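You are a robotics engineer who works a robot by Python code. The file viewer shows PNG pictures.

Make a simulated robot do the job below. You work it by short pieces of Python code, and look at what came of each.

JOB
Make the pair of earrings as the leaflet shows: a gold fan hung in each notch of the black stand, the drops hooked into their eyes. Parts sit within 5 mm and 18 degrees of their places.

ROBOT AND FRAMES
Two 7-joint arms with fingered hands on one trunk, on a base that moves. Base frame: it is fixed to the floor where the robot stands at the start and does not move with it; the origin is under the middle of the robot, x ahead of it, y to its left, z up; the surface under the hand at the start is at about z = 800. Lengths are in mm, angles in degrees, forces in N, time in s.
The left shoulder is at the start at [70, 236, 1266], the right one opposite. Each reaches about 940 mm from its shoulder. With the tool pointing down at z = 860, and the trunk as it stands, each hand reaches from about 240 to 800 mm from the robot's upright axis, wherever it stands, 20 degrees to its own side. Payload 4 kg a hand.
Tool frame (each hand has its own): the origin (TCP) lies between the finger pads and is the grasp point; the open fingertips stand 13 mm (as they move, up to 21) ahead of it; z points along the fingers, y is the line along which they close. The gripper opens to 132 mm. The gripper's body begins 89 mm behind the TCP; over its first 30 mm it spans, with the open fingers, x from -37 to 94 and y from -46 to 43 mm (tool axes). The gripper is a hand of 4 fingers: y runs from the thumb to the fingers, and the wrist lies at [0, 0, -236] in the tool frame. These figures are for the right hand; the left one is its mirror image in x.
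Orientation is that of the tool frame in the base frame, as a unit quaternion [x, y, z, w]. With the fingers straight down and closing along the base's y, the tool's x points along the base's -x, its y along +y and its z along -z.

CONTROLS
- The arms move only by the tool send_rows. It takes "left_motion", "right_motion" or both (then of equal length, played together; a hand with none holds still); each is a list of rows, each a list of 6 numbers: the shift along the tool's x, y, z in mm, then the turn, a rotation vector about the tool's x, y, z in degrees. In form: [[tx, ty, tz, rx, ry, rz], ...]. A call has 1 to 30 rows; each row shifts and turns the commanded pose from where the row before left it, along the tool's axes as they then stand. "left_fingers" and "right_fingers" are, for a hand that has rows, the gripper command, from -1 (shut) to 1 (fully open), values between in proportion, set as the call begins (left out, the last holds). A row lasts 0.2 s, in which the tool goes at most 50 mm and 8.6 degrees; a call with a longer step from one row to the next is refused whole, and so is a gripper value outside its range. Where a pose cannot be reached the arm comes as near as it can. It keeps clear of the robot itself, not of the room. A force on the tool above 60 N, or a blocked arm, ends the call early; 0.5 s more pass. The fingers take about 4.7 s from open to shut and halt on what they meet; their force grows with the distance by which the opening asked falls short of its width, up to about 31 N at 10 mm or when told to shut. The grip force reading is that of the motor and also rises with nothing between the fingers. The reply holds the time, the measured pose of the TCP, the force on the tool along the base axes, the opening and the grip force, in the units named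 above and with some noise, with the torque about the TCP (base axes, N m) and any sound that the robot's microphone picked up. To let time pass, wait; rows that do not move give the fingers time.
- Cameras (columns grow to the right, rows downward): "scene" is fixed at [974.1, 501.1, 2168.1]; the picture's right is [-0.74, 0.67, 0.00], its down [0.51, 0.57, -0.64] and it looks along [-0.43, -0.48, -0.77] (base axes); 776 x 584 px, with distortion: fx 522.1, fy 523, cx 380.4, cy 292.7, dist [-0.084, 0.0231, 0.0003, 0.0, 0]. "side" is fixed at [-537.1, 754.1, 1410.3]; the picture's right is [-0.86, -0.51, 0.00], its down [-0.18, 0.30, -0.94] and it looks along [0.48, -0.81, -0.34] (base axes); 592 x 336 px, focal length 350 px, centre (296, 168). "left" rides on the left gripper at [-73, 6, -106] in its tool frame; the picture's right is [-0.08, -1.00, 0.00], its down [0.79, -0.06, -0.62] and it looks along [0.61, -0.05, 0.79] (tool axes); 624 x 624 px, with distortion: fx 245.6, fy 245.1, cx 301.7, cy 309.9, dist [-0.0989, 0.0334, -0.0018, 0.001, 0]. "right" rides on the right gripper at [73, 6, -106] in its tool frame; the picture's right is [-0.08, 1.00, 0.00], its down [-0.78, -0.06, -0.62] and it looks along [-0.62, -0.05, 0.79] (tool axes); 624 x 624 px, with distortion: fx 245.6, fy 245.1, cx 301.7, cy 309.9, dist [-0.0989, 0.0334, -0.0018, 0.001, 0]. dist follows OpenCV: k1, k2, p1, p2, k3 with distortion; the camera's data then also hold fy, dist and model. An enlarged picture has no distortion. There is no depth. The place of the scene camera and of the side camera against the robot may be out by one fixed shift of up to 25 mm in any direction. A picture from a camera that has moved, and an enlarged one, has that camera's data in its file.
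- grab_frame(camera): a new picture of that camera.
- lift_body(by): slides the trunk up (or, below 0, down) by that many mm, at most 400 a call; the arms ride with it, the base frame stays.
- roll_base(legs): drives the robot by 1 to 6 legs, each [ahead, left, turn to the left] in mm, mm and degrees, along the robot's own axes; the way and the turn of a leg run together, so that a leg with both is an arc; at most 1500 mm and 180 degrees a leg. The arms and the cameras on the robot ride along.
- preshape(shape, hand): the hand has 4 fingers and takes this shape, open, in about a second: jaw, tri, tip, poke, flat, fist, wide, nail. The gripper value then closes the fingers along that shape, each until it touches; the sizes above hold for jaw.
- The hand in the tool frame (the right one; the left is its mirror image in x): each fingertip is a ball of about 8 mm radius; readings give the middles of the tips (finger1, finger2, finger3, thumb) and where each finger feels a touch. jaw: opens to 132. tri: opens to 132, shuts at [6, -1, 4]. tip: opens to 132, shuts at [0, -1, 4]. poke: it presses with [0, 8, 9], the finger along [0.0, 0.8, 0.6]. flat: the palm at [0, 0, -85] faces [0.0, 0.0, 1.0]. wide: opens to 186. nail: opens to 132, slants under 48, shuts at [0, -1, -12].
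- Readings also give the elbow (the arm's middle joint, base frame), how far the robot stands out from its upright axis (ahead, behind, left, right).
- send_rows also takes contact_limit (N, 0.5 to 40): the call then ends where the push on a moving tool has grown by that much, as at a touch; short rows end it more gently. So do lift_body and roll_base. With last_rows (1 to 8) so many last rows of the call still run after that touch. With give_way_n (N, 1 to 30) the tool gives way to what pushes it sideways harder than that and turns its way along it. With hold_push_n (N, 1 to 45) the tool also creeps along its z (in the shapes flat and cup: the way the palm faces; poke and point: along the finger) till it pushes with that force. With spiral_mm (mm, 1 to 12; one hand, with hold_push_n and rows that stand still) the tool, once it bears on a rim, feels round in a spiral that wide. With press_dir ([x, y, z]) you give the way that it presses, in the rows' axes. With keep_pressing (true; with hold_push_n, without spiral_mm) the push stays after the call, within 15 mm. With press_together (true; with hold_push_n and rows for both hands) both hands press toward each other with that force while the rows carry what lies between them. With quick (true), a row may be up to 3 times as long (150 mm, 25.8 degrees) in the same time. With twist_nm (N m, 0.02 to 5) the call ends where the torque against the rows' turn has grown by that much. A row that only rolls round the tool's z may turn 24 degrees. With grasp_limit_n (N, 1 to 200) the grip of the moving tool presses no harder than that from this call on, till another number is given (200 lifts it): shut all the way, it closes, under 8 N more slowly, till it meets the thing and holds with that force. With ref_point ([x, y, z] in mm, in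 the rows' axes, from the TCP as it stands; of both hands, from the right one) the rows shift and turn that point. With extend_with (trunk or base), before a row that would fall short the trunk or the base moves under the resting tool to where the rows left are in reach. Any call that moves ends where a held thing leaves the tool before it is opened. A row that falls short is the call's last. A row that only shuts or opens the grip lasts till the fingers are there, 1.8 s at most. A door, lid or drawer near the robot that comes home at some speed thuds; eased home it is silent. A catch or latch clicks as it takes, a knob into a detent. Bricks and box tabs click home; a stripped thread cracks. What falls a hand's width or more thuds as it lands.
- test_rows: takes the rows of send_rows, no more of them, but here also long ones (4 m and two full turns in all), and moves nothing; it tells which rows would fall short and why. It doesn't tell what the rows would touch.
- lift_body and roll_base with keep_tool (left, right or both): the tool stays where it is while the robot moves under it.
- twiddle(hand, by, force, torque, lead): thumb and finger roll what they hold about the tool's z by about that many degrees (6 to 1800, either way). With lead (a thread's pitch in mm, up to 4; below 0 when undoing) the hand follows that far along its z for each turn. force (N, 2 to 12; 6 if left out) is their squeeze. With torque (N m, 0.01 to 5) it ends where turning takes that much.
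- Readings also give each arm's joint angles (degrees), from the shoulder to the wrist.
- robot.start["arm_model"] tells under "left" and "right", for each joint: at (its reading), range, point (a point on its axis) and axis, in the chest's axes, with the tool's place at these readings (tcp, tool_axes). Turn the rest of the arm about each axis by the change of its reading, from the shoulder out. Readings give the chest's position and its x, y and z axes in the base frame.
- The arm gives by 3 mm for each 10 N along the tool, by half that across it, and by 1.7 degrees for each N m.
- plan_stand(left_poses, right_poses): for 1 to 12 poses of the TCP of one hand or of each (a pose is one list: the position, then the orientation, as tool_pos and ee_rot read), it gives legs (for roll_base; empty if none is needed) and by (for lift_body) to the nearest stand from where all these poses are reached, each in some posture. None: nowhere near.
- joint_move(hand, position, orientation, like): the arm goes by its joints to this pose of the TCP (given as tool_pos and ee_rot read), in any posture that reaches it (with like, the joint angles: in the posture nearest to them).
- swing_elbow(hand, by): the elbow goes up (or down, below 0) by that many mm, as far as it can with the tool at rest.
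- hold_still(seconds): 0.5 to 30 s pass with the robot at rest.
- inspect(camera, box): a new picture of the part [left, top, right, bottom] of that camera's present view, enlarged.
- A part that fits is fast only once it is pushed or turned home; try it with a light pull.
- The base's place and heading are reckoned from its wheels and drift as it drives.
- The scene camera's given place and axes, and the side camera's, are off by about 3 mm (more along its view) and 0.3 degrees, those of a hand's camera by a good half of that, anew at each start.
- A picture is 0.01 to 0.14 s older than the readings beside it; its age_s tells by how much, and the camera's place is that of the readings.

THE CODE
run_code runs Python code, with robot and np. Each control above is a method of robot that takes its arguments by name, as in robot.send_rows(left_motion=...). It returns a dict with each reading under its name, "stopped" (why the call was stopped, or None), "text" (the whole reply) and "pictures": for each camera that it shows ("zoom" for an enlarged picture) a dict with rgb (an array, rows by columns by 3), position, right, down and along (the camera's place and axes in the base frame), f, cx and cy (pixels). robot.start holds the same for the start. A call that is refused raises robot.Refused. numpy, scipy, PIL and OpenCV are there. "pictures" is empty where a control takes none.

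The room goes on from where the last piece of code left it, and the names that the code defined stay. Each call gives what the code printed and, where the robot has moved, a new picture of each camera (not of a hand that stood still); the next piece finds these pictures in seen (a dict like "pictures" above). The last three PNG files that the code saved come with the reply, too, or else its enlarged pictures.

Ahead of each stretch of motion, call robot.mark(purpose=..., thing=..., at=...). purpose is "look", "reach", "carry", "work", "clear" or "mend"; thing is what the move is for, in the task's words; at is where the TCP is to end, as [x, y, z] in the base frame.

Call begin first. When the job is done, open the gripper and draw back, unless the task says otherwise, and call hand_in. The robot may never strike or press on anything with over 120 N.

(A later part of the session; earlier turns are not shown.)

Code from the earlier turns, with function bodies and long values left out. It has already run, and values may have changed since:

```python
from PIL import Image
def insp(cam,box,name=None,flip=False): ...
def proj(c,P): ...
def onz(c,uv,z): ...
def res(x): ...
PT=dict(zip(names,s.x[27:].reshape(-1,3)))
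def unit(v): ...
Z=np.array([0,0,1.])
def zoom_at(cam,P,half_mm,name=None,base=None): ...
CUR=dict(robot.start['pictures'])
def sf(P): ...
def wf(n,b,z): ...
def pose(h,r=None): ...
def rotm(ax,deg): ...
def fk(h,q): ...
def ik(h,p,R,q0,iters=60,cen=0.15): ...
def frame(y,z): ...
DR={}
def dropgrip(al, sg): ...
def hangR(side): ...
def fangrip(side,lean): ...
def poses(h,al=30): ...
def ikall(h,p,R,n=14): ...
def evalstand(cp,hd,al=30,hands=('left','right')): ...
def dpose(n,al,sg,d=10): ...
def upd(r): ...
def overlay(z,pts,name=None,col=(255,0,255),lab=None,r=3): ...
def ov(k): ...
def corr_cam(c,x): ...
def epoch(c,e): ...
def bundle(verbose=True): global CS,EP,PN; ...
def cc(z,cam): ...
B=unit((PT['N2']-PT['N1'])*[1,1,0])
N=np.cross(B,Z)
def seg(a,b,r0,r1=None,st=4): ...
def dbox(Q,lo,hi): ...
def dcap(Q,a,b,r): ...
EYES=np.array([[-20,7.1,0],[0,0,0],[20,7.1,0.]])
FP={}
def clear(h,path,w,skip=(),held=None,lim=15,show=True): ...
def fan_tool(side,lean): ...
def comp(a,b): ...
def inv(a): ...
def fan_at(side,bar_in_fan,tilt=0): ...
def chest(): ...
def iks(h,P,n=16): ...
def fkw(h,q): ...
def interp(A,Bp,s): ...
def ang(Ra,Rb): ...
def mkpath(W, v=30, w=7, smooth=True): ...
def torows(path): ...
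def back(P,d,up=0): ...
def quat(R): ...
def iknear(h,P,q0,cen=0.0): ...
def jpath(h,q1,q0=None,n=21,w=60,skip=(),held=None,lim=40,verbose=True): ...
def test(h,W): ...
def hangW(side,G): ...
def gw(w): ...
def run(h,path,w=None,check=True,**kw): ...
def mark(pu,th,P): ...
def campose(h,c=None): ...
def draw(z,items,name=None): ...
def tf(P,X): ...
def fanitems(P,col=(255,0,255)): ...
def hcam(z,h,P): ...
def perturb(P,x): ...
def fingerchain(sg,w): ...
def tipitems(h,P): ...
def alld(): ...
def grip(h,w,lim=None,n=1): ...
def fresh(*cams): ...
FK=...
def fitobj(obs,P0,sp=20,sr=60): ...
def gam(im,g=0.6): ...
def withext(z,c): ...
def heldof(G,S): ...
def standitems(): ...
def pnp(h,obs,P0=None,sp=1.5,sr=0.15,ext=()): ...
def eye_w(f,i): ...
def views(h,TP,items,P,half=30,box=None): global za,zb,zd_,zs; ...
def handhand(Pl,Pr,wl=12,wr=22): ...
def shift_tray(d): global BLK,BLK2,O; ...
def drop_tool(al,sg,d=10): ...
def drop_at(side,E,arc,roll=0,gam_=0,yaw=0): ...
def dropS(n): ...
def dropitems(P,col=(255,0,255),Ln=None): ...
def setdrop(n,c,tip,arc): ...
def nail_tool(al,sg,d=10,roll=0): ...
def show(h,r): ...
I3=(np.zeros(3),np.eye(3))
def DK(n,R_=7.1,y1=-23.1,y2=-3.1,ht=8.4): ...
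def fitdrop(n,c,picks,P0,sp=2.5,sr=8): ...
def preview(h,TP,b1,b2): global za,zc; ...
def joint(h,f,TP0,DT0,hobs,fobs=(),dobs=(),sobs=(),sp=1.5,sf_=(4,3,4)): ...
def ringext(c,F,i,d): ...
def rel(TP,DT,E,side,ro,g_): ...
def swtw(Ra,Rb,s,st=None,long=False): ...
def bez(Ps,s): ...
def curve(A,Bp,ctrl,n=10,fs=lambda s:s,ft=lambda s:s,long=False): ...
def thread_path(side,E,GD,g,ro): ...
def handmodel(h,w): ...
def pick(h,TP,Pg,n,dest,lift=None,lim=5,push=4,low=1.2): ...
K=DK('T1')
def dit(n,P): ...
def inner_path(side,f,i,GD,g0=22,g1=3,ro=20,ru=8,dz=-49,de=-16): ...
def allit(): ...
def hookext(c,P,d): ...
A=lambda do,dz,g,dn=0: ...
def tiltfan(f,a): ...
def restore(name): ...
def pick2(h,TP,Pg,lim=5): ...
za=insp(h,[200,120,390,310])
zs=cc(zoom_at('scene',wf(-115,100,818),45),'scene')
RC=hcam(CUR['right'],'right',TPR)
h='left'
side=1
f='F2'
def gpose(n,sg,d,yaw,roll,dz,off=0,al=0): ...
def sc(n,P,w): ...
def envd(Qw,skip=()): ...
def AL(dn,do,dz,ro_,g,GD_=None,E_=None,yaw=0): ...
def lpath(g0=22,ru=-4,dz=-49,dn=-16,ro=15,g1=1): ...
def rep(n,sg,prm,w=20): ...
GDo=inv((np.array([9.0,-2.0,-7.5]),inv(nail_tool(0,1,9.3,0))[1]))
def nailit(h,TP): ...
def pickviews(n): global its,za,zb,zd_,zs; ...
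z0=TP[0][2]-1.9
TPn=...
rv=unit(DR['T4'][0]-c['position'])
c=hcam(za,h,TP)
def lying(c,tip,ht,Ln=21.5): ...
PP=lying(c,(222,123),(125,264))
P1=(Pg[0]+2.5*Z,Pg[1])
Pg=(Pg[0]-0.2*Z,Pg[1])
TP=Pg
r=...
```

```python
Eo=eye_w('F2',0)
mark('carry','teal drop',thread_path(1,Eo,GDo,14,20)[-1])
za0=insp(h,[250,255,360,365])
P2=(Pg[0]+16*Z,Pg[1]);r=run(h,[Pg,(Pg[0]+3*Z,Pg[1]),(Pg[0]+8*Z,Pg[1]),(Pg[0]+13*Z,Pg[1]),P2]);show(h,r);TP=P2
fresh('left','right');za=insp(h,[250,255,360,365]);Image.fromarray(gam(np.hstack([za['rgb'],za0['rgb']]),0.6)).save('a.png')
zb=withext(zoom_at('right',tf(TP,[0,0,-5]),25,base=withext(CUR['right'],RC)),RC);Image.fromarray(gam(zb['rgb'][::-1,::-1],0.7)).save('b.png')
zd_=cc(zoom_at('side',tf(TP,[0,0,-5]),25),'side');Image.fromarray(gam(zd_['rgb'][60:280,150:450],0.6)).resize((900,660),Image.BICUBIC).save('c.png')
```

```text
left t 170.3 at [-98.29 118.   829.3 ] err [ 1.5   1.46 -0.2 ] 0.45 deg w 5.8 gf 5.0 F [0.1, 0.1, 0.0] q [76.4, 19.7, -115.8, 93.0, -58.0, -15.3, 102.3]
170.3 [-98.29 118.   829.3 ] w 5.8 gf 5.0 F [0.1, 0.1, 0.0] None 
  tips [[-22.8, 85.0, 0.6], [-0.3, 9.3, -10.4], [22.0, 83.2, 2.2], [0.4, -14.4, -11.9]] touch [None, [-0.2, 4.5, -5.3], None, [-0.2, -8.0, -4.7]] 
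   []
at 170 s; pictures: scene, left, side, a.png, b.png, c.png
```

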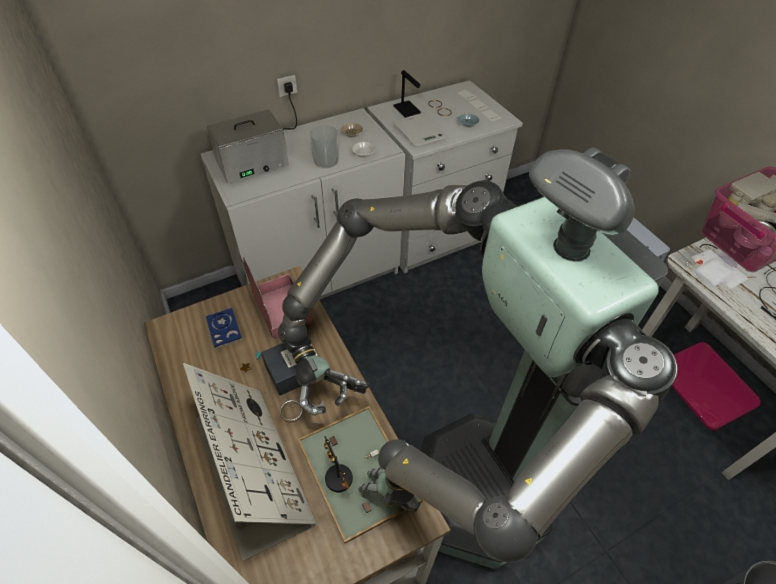

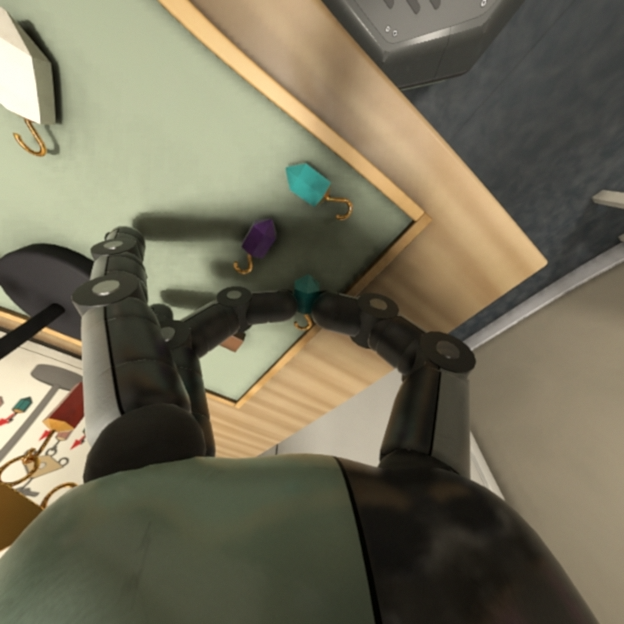

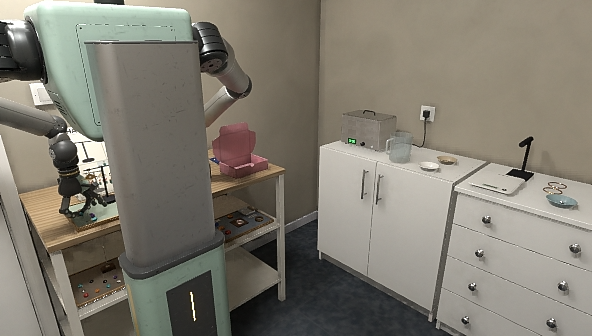

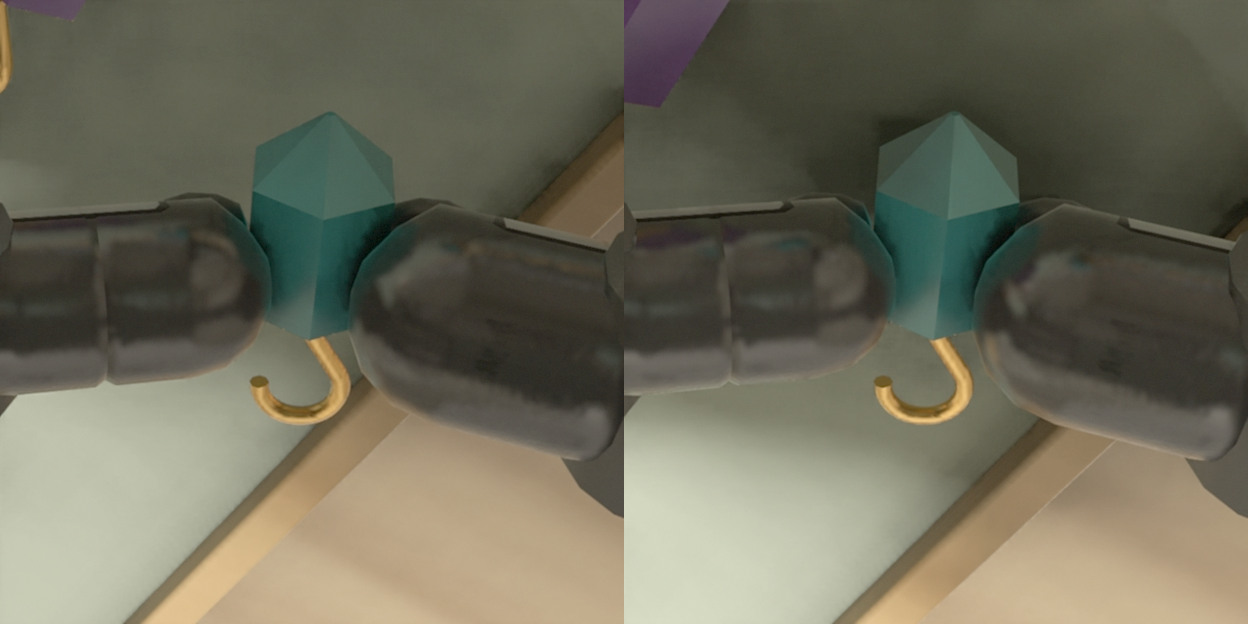

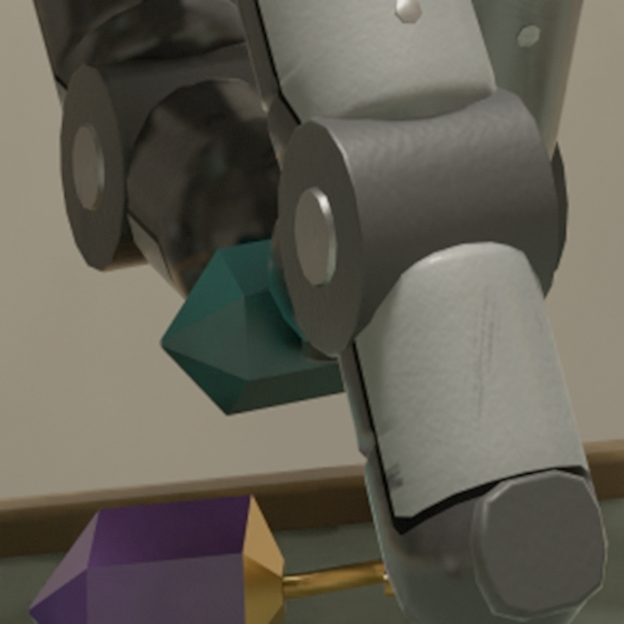

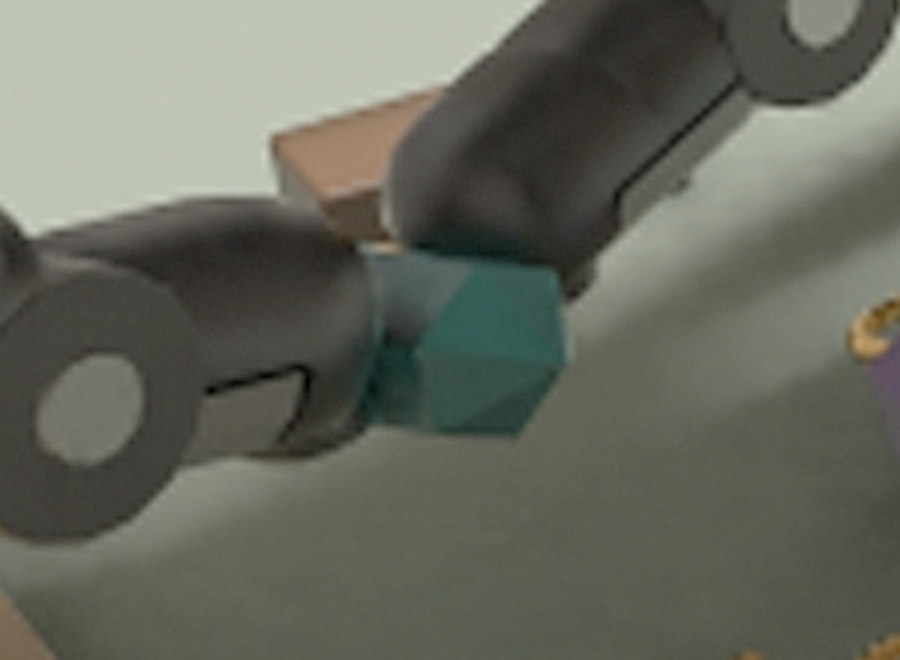

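```python
picks={'tip':(330,110),'lt':(324,220),'l+':(252,191),'l-':(395,202),'ut':(310,339),'ht':(258,381),'l+b':(256,148),'l-b':(392,158)}
D0=(np.array([8.5,-2.0,-5.2]),inv(nail_tool(0,1,9.3,0))[1])
DT=fitdrop('T4',hcam(za,h,I3),picks,D0,sp=0.7);print(DT);GD=inv(DT);HELD=heldof(GD,dropS('T4'))
T4_lying=DR.pop('T4');E=Eo
Pp=AL(11,3,-5,20,14);Pa=AL(12,28,-9,14,18)
C2=curve(TP,Pa,[wf(-102,122,890),wf(-30,135,905)],n=6)
c1_=clear(h,mkpath(C2+[Pp],5,2),6,held=HELD,lim=25);clear(h,mkpath([Pp]+thread_path(1,E,GD,14,20),3,3),6,lim=25)
assert min(v[0] for v in c1_.values())>3
pth=mkpath(C2+[Pp],[20]*6+[7],[7]*6+[4]);print(len(pth))
r=run(h,pth);show(h,r);TP=Pp
fresh('right')
its=allit()+dit('T4',comp(TP,DT))
views(h,TP,its,E-6*Z+4*N,25,[235,270,375,410])
```

```text
drop [-2.4   0.19 -0.03  1.05  0.72  0.3 ] res [ 1.  2. -0. -1.  0. -0.  0.  0.  0. -2.  1. -0. -1.  0. -0.  1.] sd [0.42 0.12 0.54 0.84 0.72 0.43]
(array([ 6.1 , -1.81, -5.23]), array([[-0.01,  1.  , -0.01],
       [ 1.  ,  0.01,  0.02],
       [ 0.02, -0.01, -1.  ]]))
  clear: finger-F2 4.4@70, held-F2 5.4@70, nail-F2 6.3@70, held-R2 14.6@70, thumb-F2 15.9@70, finger-P 16.1@0, spare-floor 16.2@0, held-floor 16.2@0, nail-R2 17.6@70, spare-sbase 18.0@0, thumb-rim 18.4@0, finger-R2 18.8@70, nail-floor 20.0@0, held-P 20.1@0, thumb-floor 20.9@0, finger-floor 21.1@0, nail-P 21.2@0, held-rim 22.5@0, thumb-R2 22.6@70, nail-rim 23.6@0
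  clear: finger-F2 4.2@1, nail-F2 4.9@2, thumb-F2 8.7@4, nail-R2 15.8@4, finger-R2 18.0@2, thumb-R2 18.3@4
24
left t 175.1 at [  4.46  67.88 894.8 ] err [0.36 1.57 0.27] 0.57 deg w 5.8 gf 5.1 F [-0.1, -0.6, -0.1] q [57.8, 29.5, -110.9, 56.9, 11.3, 55.1, -11.9]
175.1 [  4.46  67.88 894.8 ] w 5.8 gf 5.1 F [-0.1, -0.6, -0.1] None 
  tips [[-22.8, 85.0, 0.6], [-0.3, 9.3, -10.4], [22.5, 82.3, 2.5], [0.4, -14.4, -11.9]] touch [None, [0.6, 3.8, -5.0], None, [-0.4, -7.9, -5.1]] 
   []
at 175 s; pictures: scene, left, side, a.png, b.png, c.png
```

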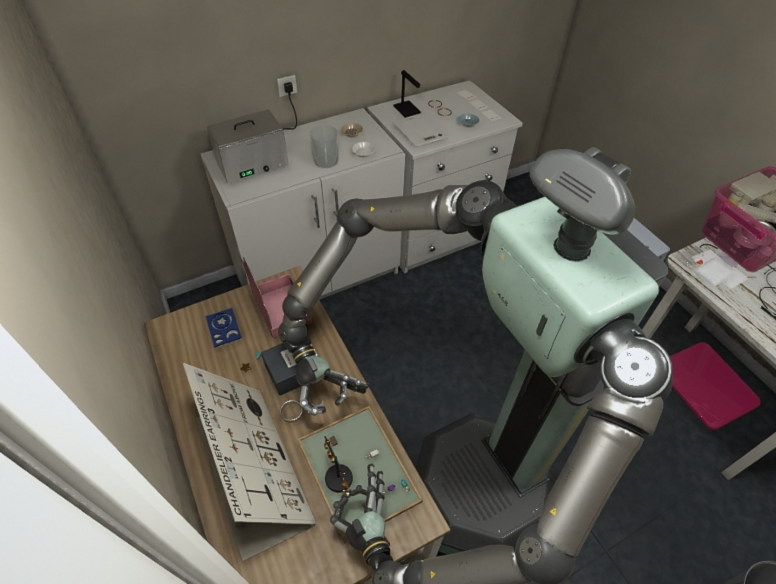

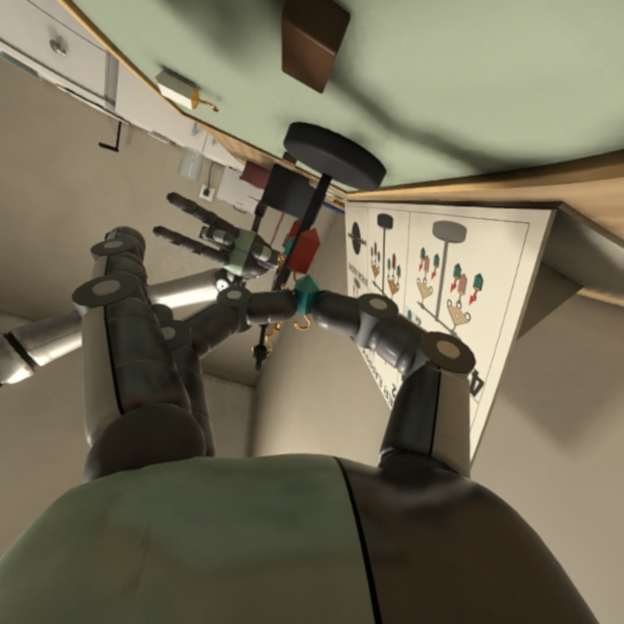

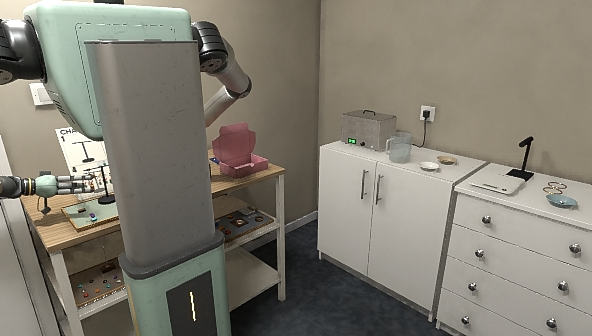

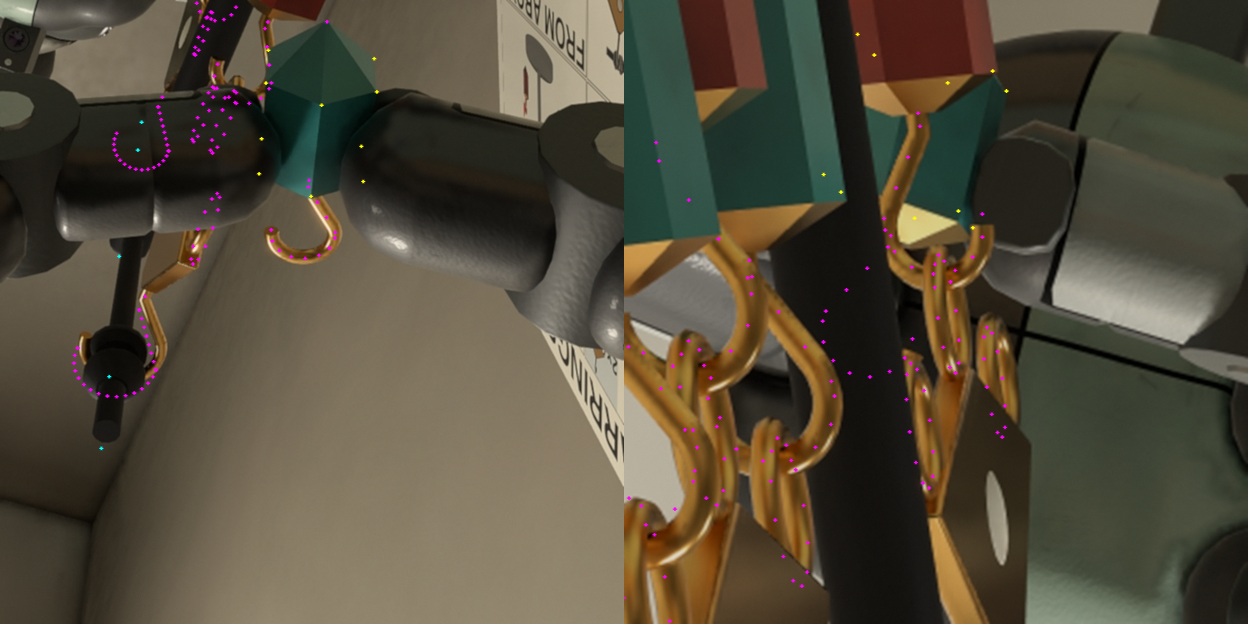

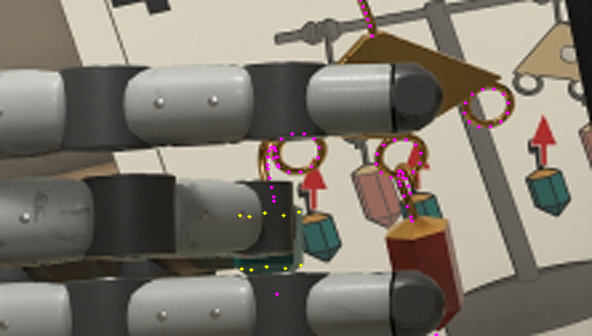

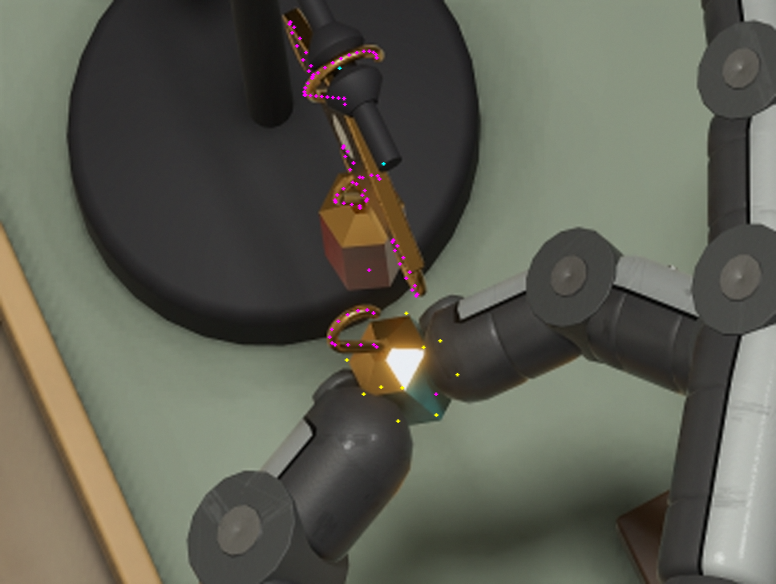

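```python
Image.fromarray(gam(za['rgb'][150:470,50:370],0.7)).resize((960,960),Image.BICUBIC).save('a.png')
Image.fromarray(gam(zd_['rgb'][60:220,230:530],0.8)).resize((1200,640),Image.BICUBIC).save('b.png')
Image.fromarray(gam(zs['rgb'][200:420,290:490],0.7)).resize((800,880),Image.BICUBIC).save('c.png')
```

```text
at 175 s; pictures: a.png, b.png, c.png
```

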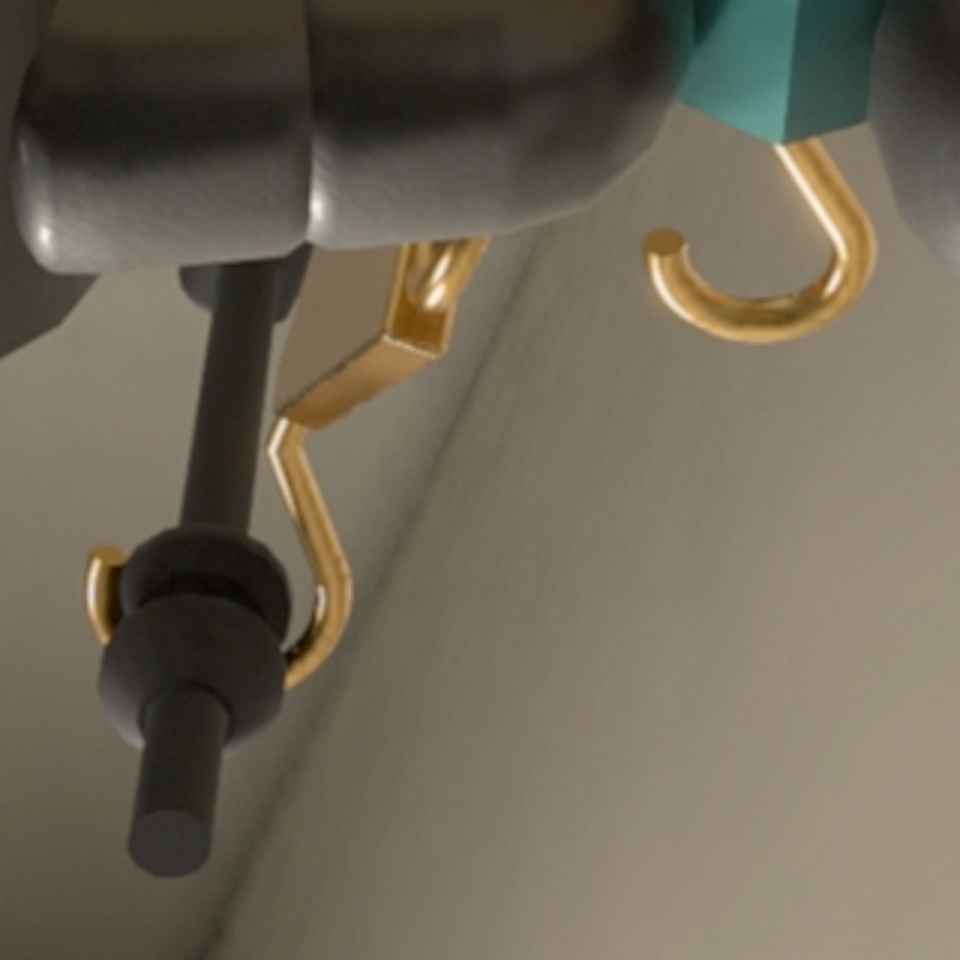

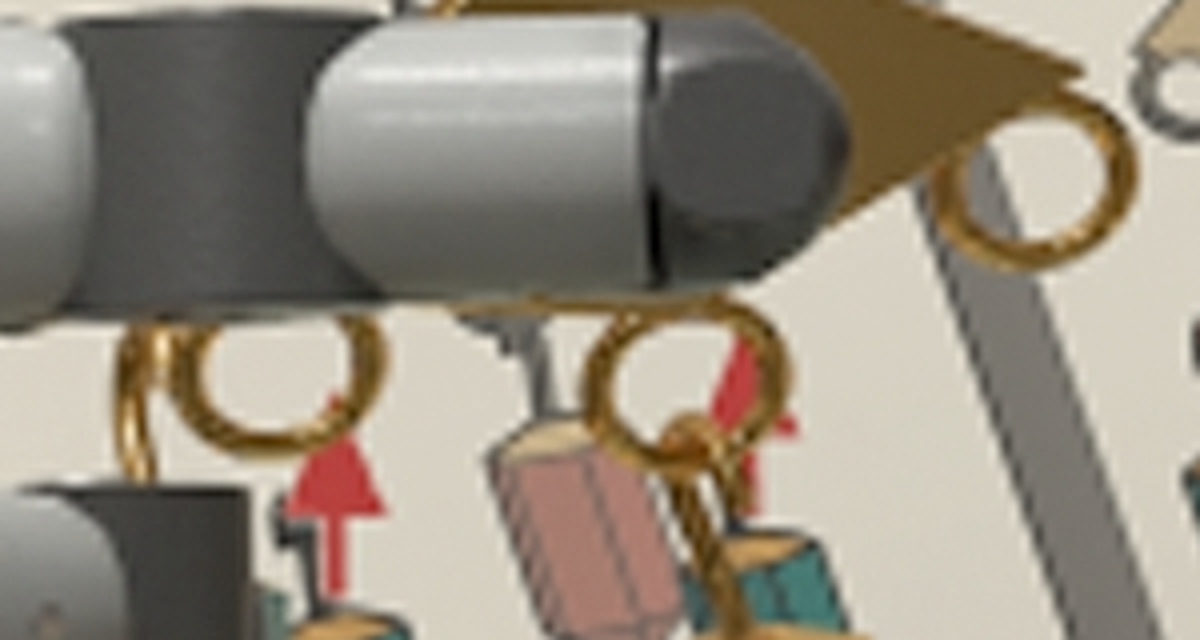

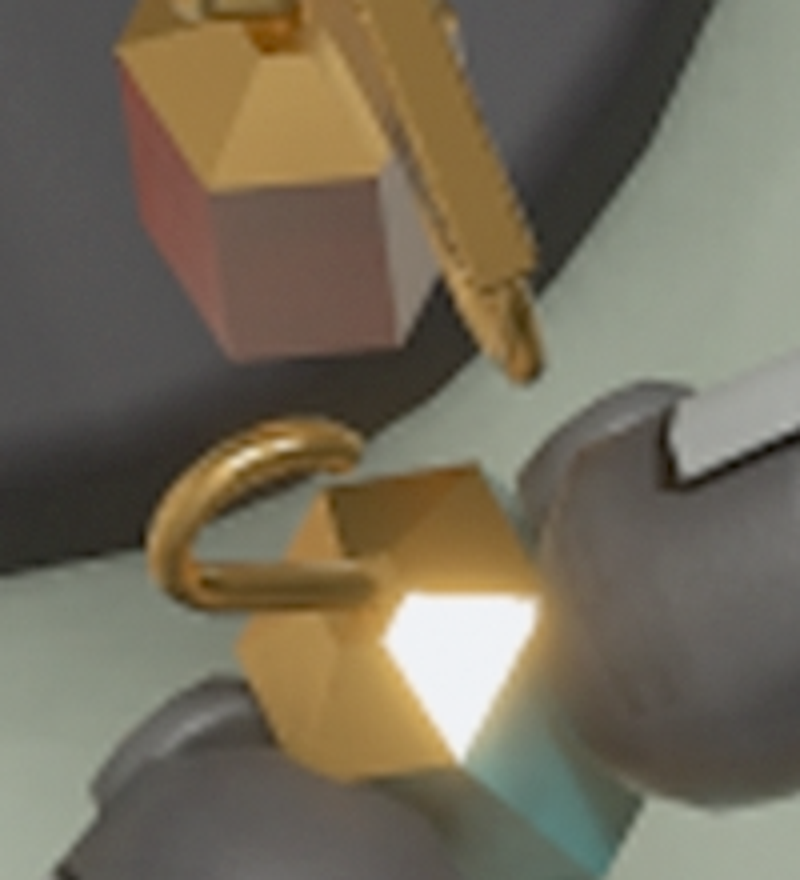

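```python
a_=lambda x,y:(x/3+50-.33,y/3+150-.33);d_=lambda x,y:(x/4+230-.4,y/4+60-.4);s_=lambda x,y:(x/4+290-.4,y/4+200-.4)
print(sf(tf(FP['F2'],FK['m2'])),sf(tf(FP['F2'],FK['tip'])))
c=hcam(za,h,TP)
hobs=[(za,'m2',a_(412,346)),(za,'tip',a_(106,554)),(za,'root',a_(291,420)),(za,ringext(c,FP[f],2,[-.3,1]),a_(428,293))]
fobs=[(zs,'m2',s_(507,277)),(zs,ringext(zs,FP[f],2,[.4,1]),s_(522,366)),(zd_,'e2',d_(277,364)),(zd_,'e1',d_(688,385)),(zd_,'e0',d_(1035,180))]
PD=comp(TP,DT)
dobs=[(zs,K['ht'],s_(346,455),.25),(zs,hookext(zs,PD,[-1,0]),s_(168,540),.25),(zs,K['ut'],s_(462,763),.25),(zs,K['u+'],s_(543,598),.25),(zs,K['u+b'],s_(475,462),.25),(zs,K['ub'],s_(325,488),.25),(zd_,hookext(zd_,PD,[-1,0]),d_(128,390),.4)]
T2_,F2_,D2_=joint(h,f,TP,DT,hobs,fobs,dobs=dobs,sobs=[(za,PT['E2'],a_(168,843))],sp=2.5)
rel(T2_,D2_,tf(F2_,EYES[0]),side,20,14)
its=fanitems(F2_)+standitems()+dit('T4',comp(T2_,D2_))+tipitems(h,T2_)
Image.fromarray(gam(np.hstack([draw(hcam(za,h,T2_),its),draw(zb,its)]),0.8)).save('a.png');draw(zs,its,'b.png');Image.fromarray(draw(zd_,its)).resize((1184,672),Image.BICUBIC).save('c.png');print(D2_,sf(T2_[0]))
```

```text
[ -0.    68.76 920.07] [ -6.3   45.06 949.37]
tool [-0.27  1.46  1.51] fan [ 0.12 -0.1   0.41] [-0.55  0.58  1.27  0.49] res [-0.4  0.7 -1.2  1.2  1.1 -2.2  0.2 -0.4 -0.5  0.1 -0.1 -0.6  0.2  0.6 -0.4  0.2 -0.4 -0.1 -0.2  0.3 -0.1  1.5 -0.2 -0.6  0.4 -0.3  0.3 -0.3 -0.1 -0.4 -0.4
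 -0.2  0.4  0.8]
arc rel eye (N,B,Z) [11.59  4.52 -3.54] planned [10.    0.73 -2.91] eye [ -0.74  64.55 913.9 ]
(array([ 6.4 , -1.83, -4.84]), array([[-0.01,  1.  , -0.01],
       [ 1.  ,  0.01,  0.02],
       [ 0.02, -0.01, -1.  ]])) [  3.83  67.77 896.04]
at 175 s; pictures: a.png, b.png, c.png
```

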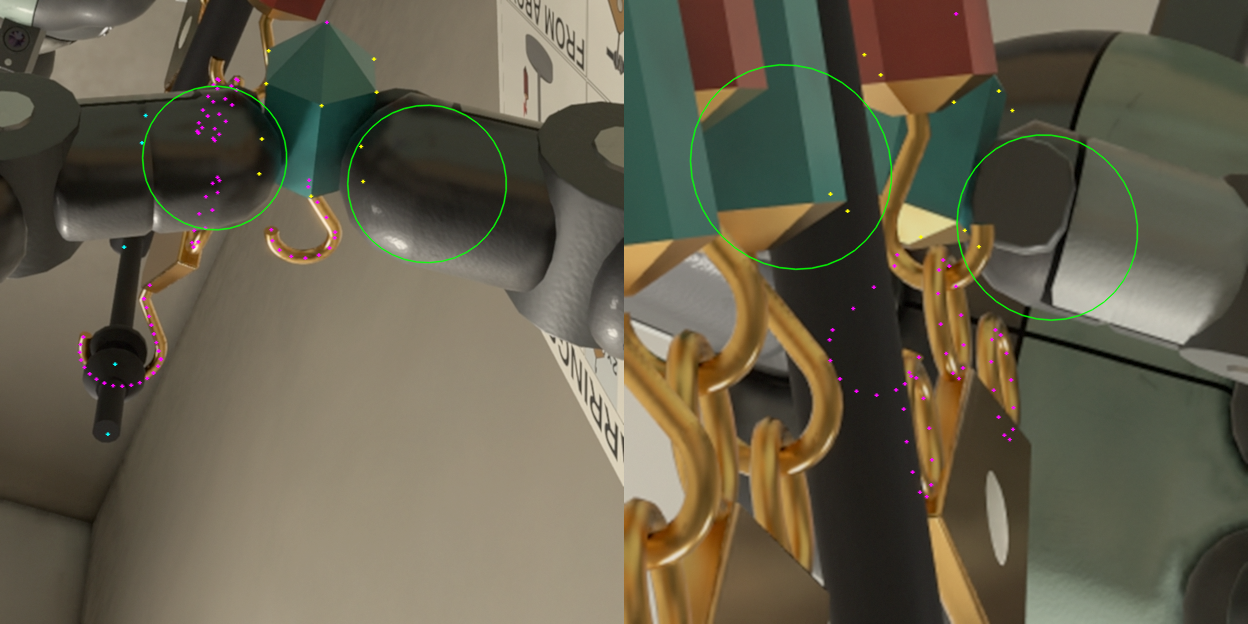

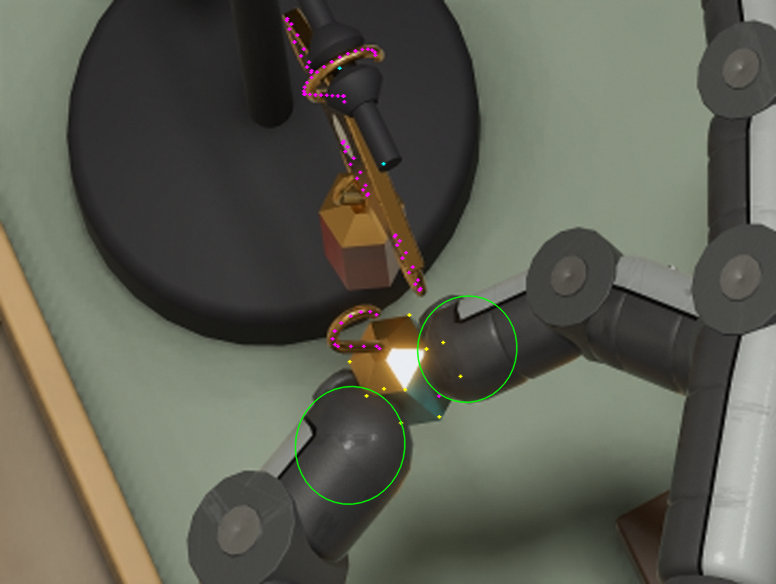

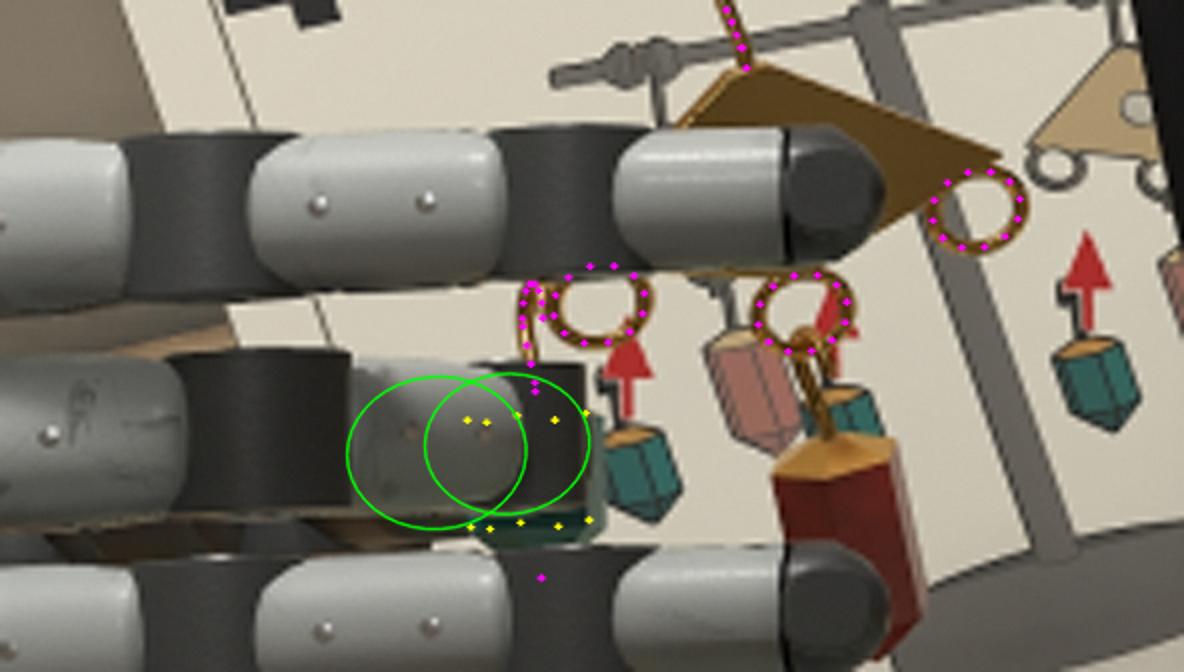

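```python
TP,DT=(T2_[0]-0.3*Z,T2_[1]),D2_;GD=inv(DT);FP[f]=F2_;F2_level=F2_;E=eye_w(f,0);DR['R2']=drop_at(1,eye_w('F2',1),(0,-7))
TH=thread_path(side,E-0.2*B,GD,13,19)
W=[TP,comp(drop_at(side,E+0.3*B,(-8,-3.1),19,13.5),GD),TH[0]]
clear(h,mkpath(W+TH[1:],1,2),6,lim=12)
r=run(h,mkpath(W,2.2,5.5));show(h,r);TP=W[-1]
fresh('right')
its=allit()+dit('T4',comp(TP,DT))
def crops(P,its):
    for z,nm,hw,k in((zd_,'b.png',70,6),(zs,'c.png',80,5)):
        uv=proj(z,P)[0].astype(int);cr=lambda im:im[max(0,uv[1]-hw):uv[1]+hw,uv[0]-hw:uv[0]+hw]
        im=gam(np.hstack([cr(z['rgb']),cr(draw(z,its))]),0.75);Image.fromarray(im).resize((im.shape[1]*4,im.shape[0]*4),Image.BICUBIC).save(nm)
views(h,TP,its,E-6*Z+4*N,20,[250,280,354,384]);crops(E,its)
```

```text
clear: finger-F2 4.0@5, nail-F2 4.7@5, thumb-F2 9.0@12
left t 176.4 at [ -0.73  63.69 896.7 ] err [ 0.79  0.23 -0.06] 0.35 deg w 5.8 gf 5.4 F [0.1, 0.2, 1.2] q [57.4, 30.0, -110.7, 58.4, 12.1, 54.3, -12.7]
176.4 [ -0.73  63.69 896.7 ] w 5.8 gf 5.4 F [0.1, 0.2, 1.2] None 
  tips [[-22.8, 85.0, 0.6], [-0.3, 9.3, -10.4], [22.5, 82.3, 2.5], [0.4, -14.4, -11.9]] touch [None, [0.0, 3.4, -5.1], None, [0.0, -7.5, -5.2]] 
   []
at 176 s; pictures: scene, left, side, a.png, b.png, c.png
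```

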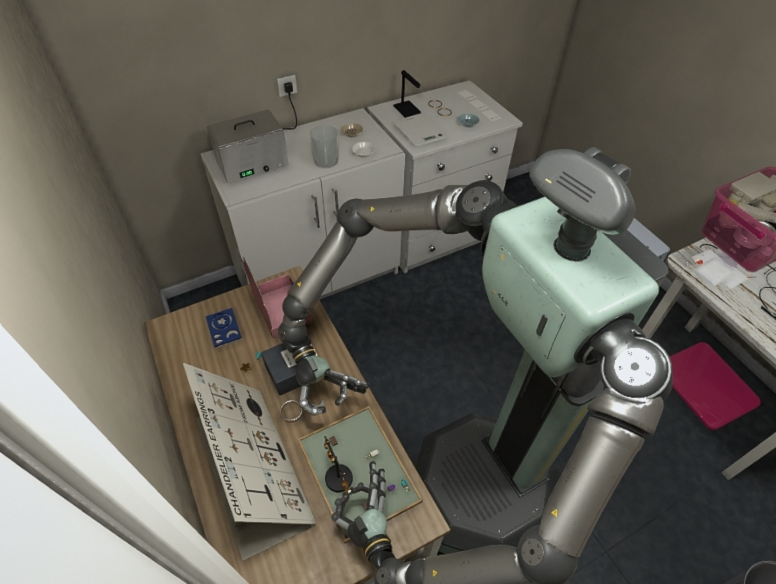

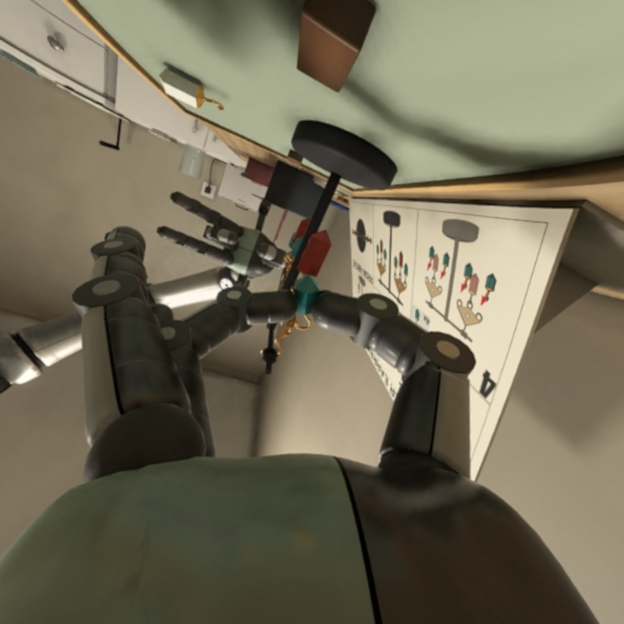

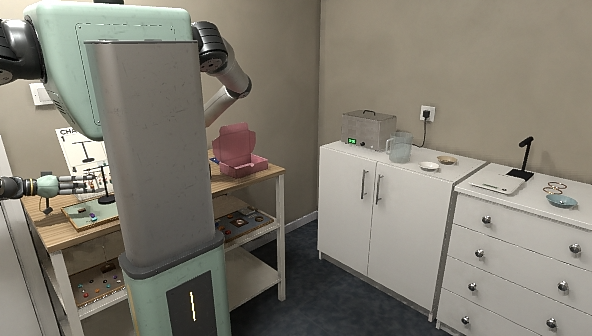

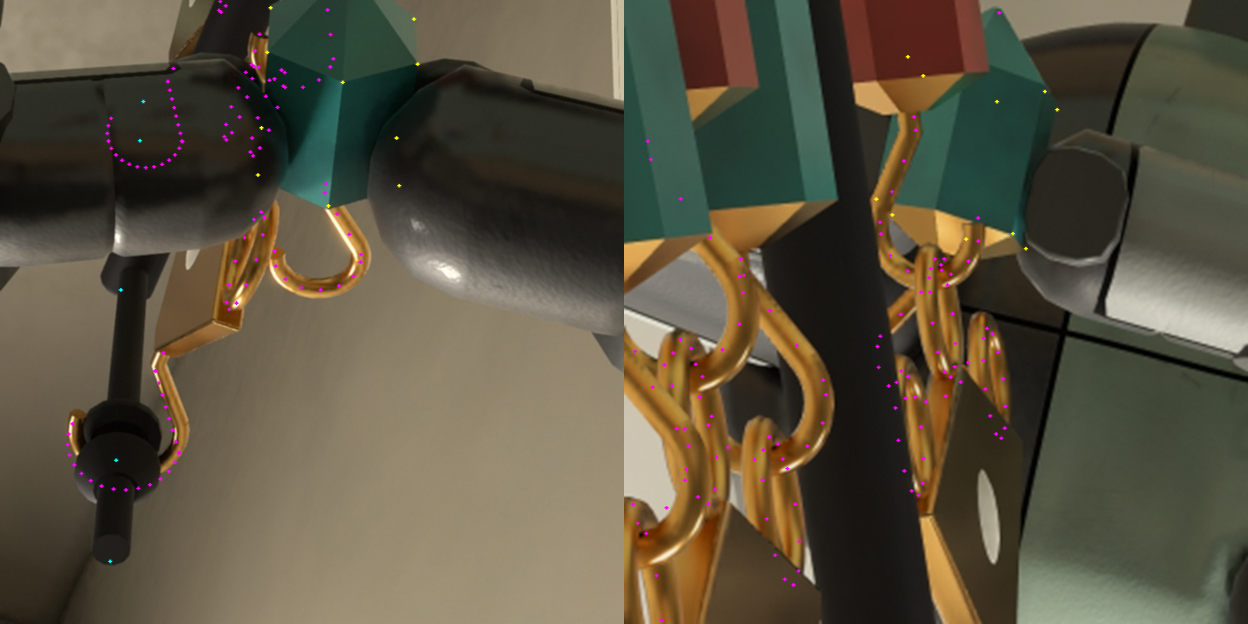

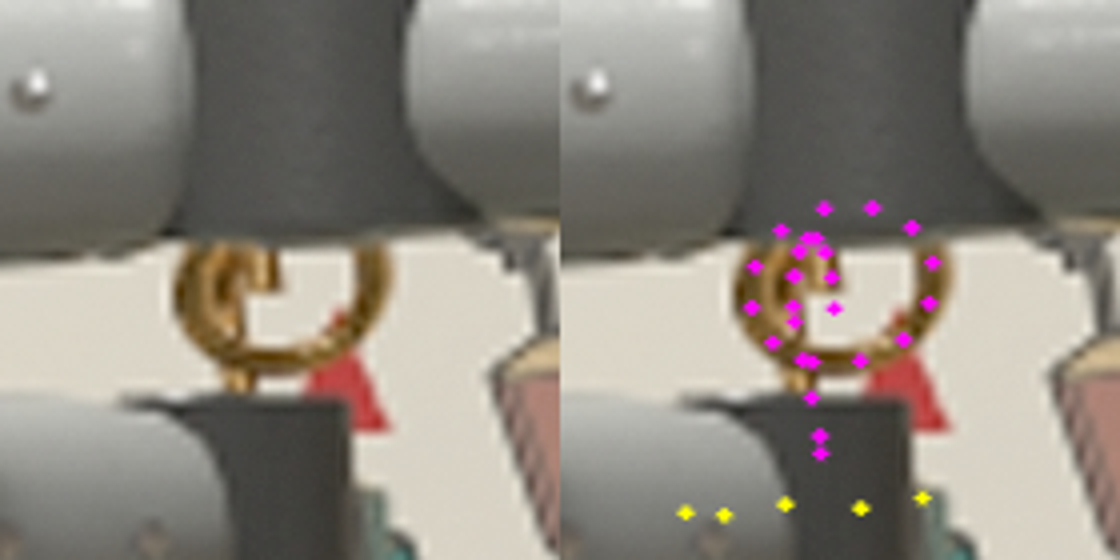

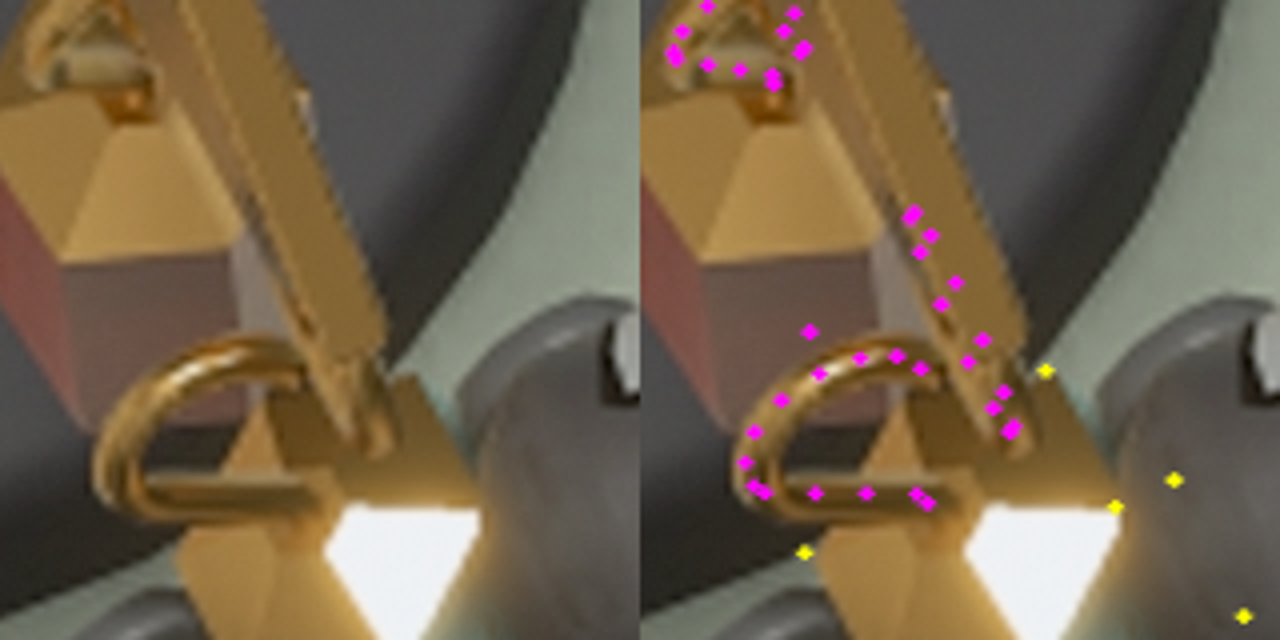

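```python
TP=(TP[0]+0.8*Z+0.3*B,TP[1])
W=[TP,comp(drop_at(side,E-0.2*B,(-4.5,-2.9),19,13),GD)]+TH[1:]
r=run(h,mkpath(W,2.0,5.5));show(h,r);TP=W[-1]
fresh('right')
its=allit()+dit('T4',comp(TP,DT))
views(h,TP,its,E-6*Z+4*N,20,[250,280,354,384]);crops(E,its)
```

```text
left t 178.3 at [ -2.65  65.45 893.  ] err [ 0.04  1.17 -0.19] 0.58 deg w 5.8 gf 4.7 F [0.4, 0.8, -0.4] q [58.3, 28.9, -115.2, 57.2, 18.6, 53.9, -26.9]
178.3 [ -2.65  65.45 893.  ] w 5.8 gf 4.7 F [0.4, 0.8, -0.4] None 
  tips [[-22.8, 85.0, 0.6], [-0.3, 9.3, -10.4], [22.5, 82.3, 2.5], [0.4, -14.4, -11.9]] touch [None, [0.3, 3.4, -5.9], None, [0.5, -8.0, -5.1]] 
   []
at 178 s; pictures: scene, left, side, a.png, b.png, c.png
```

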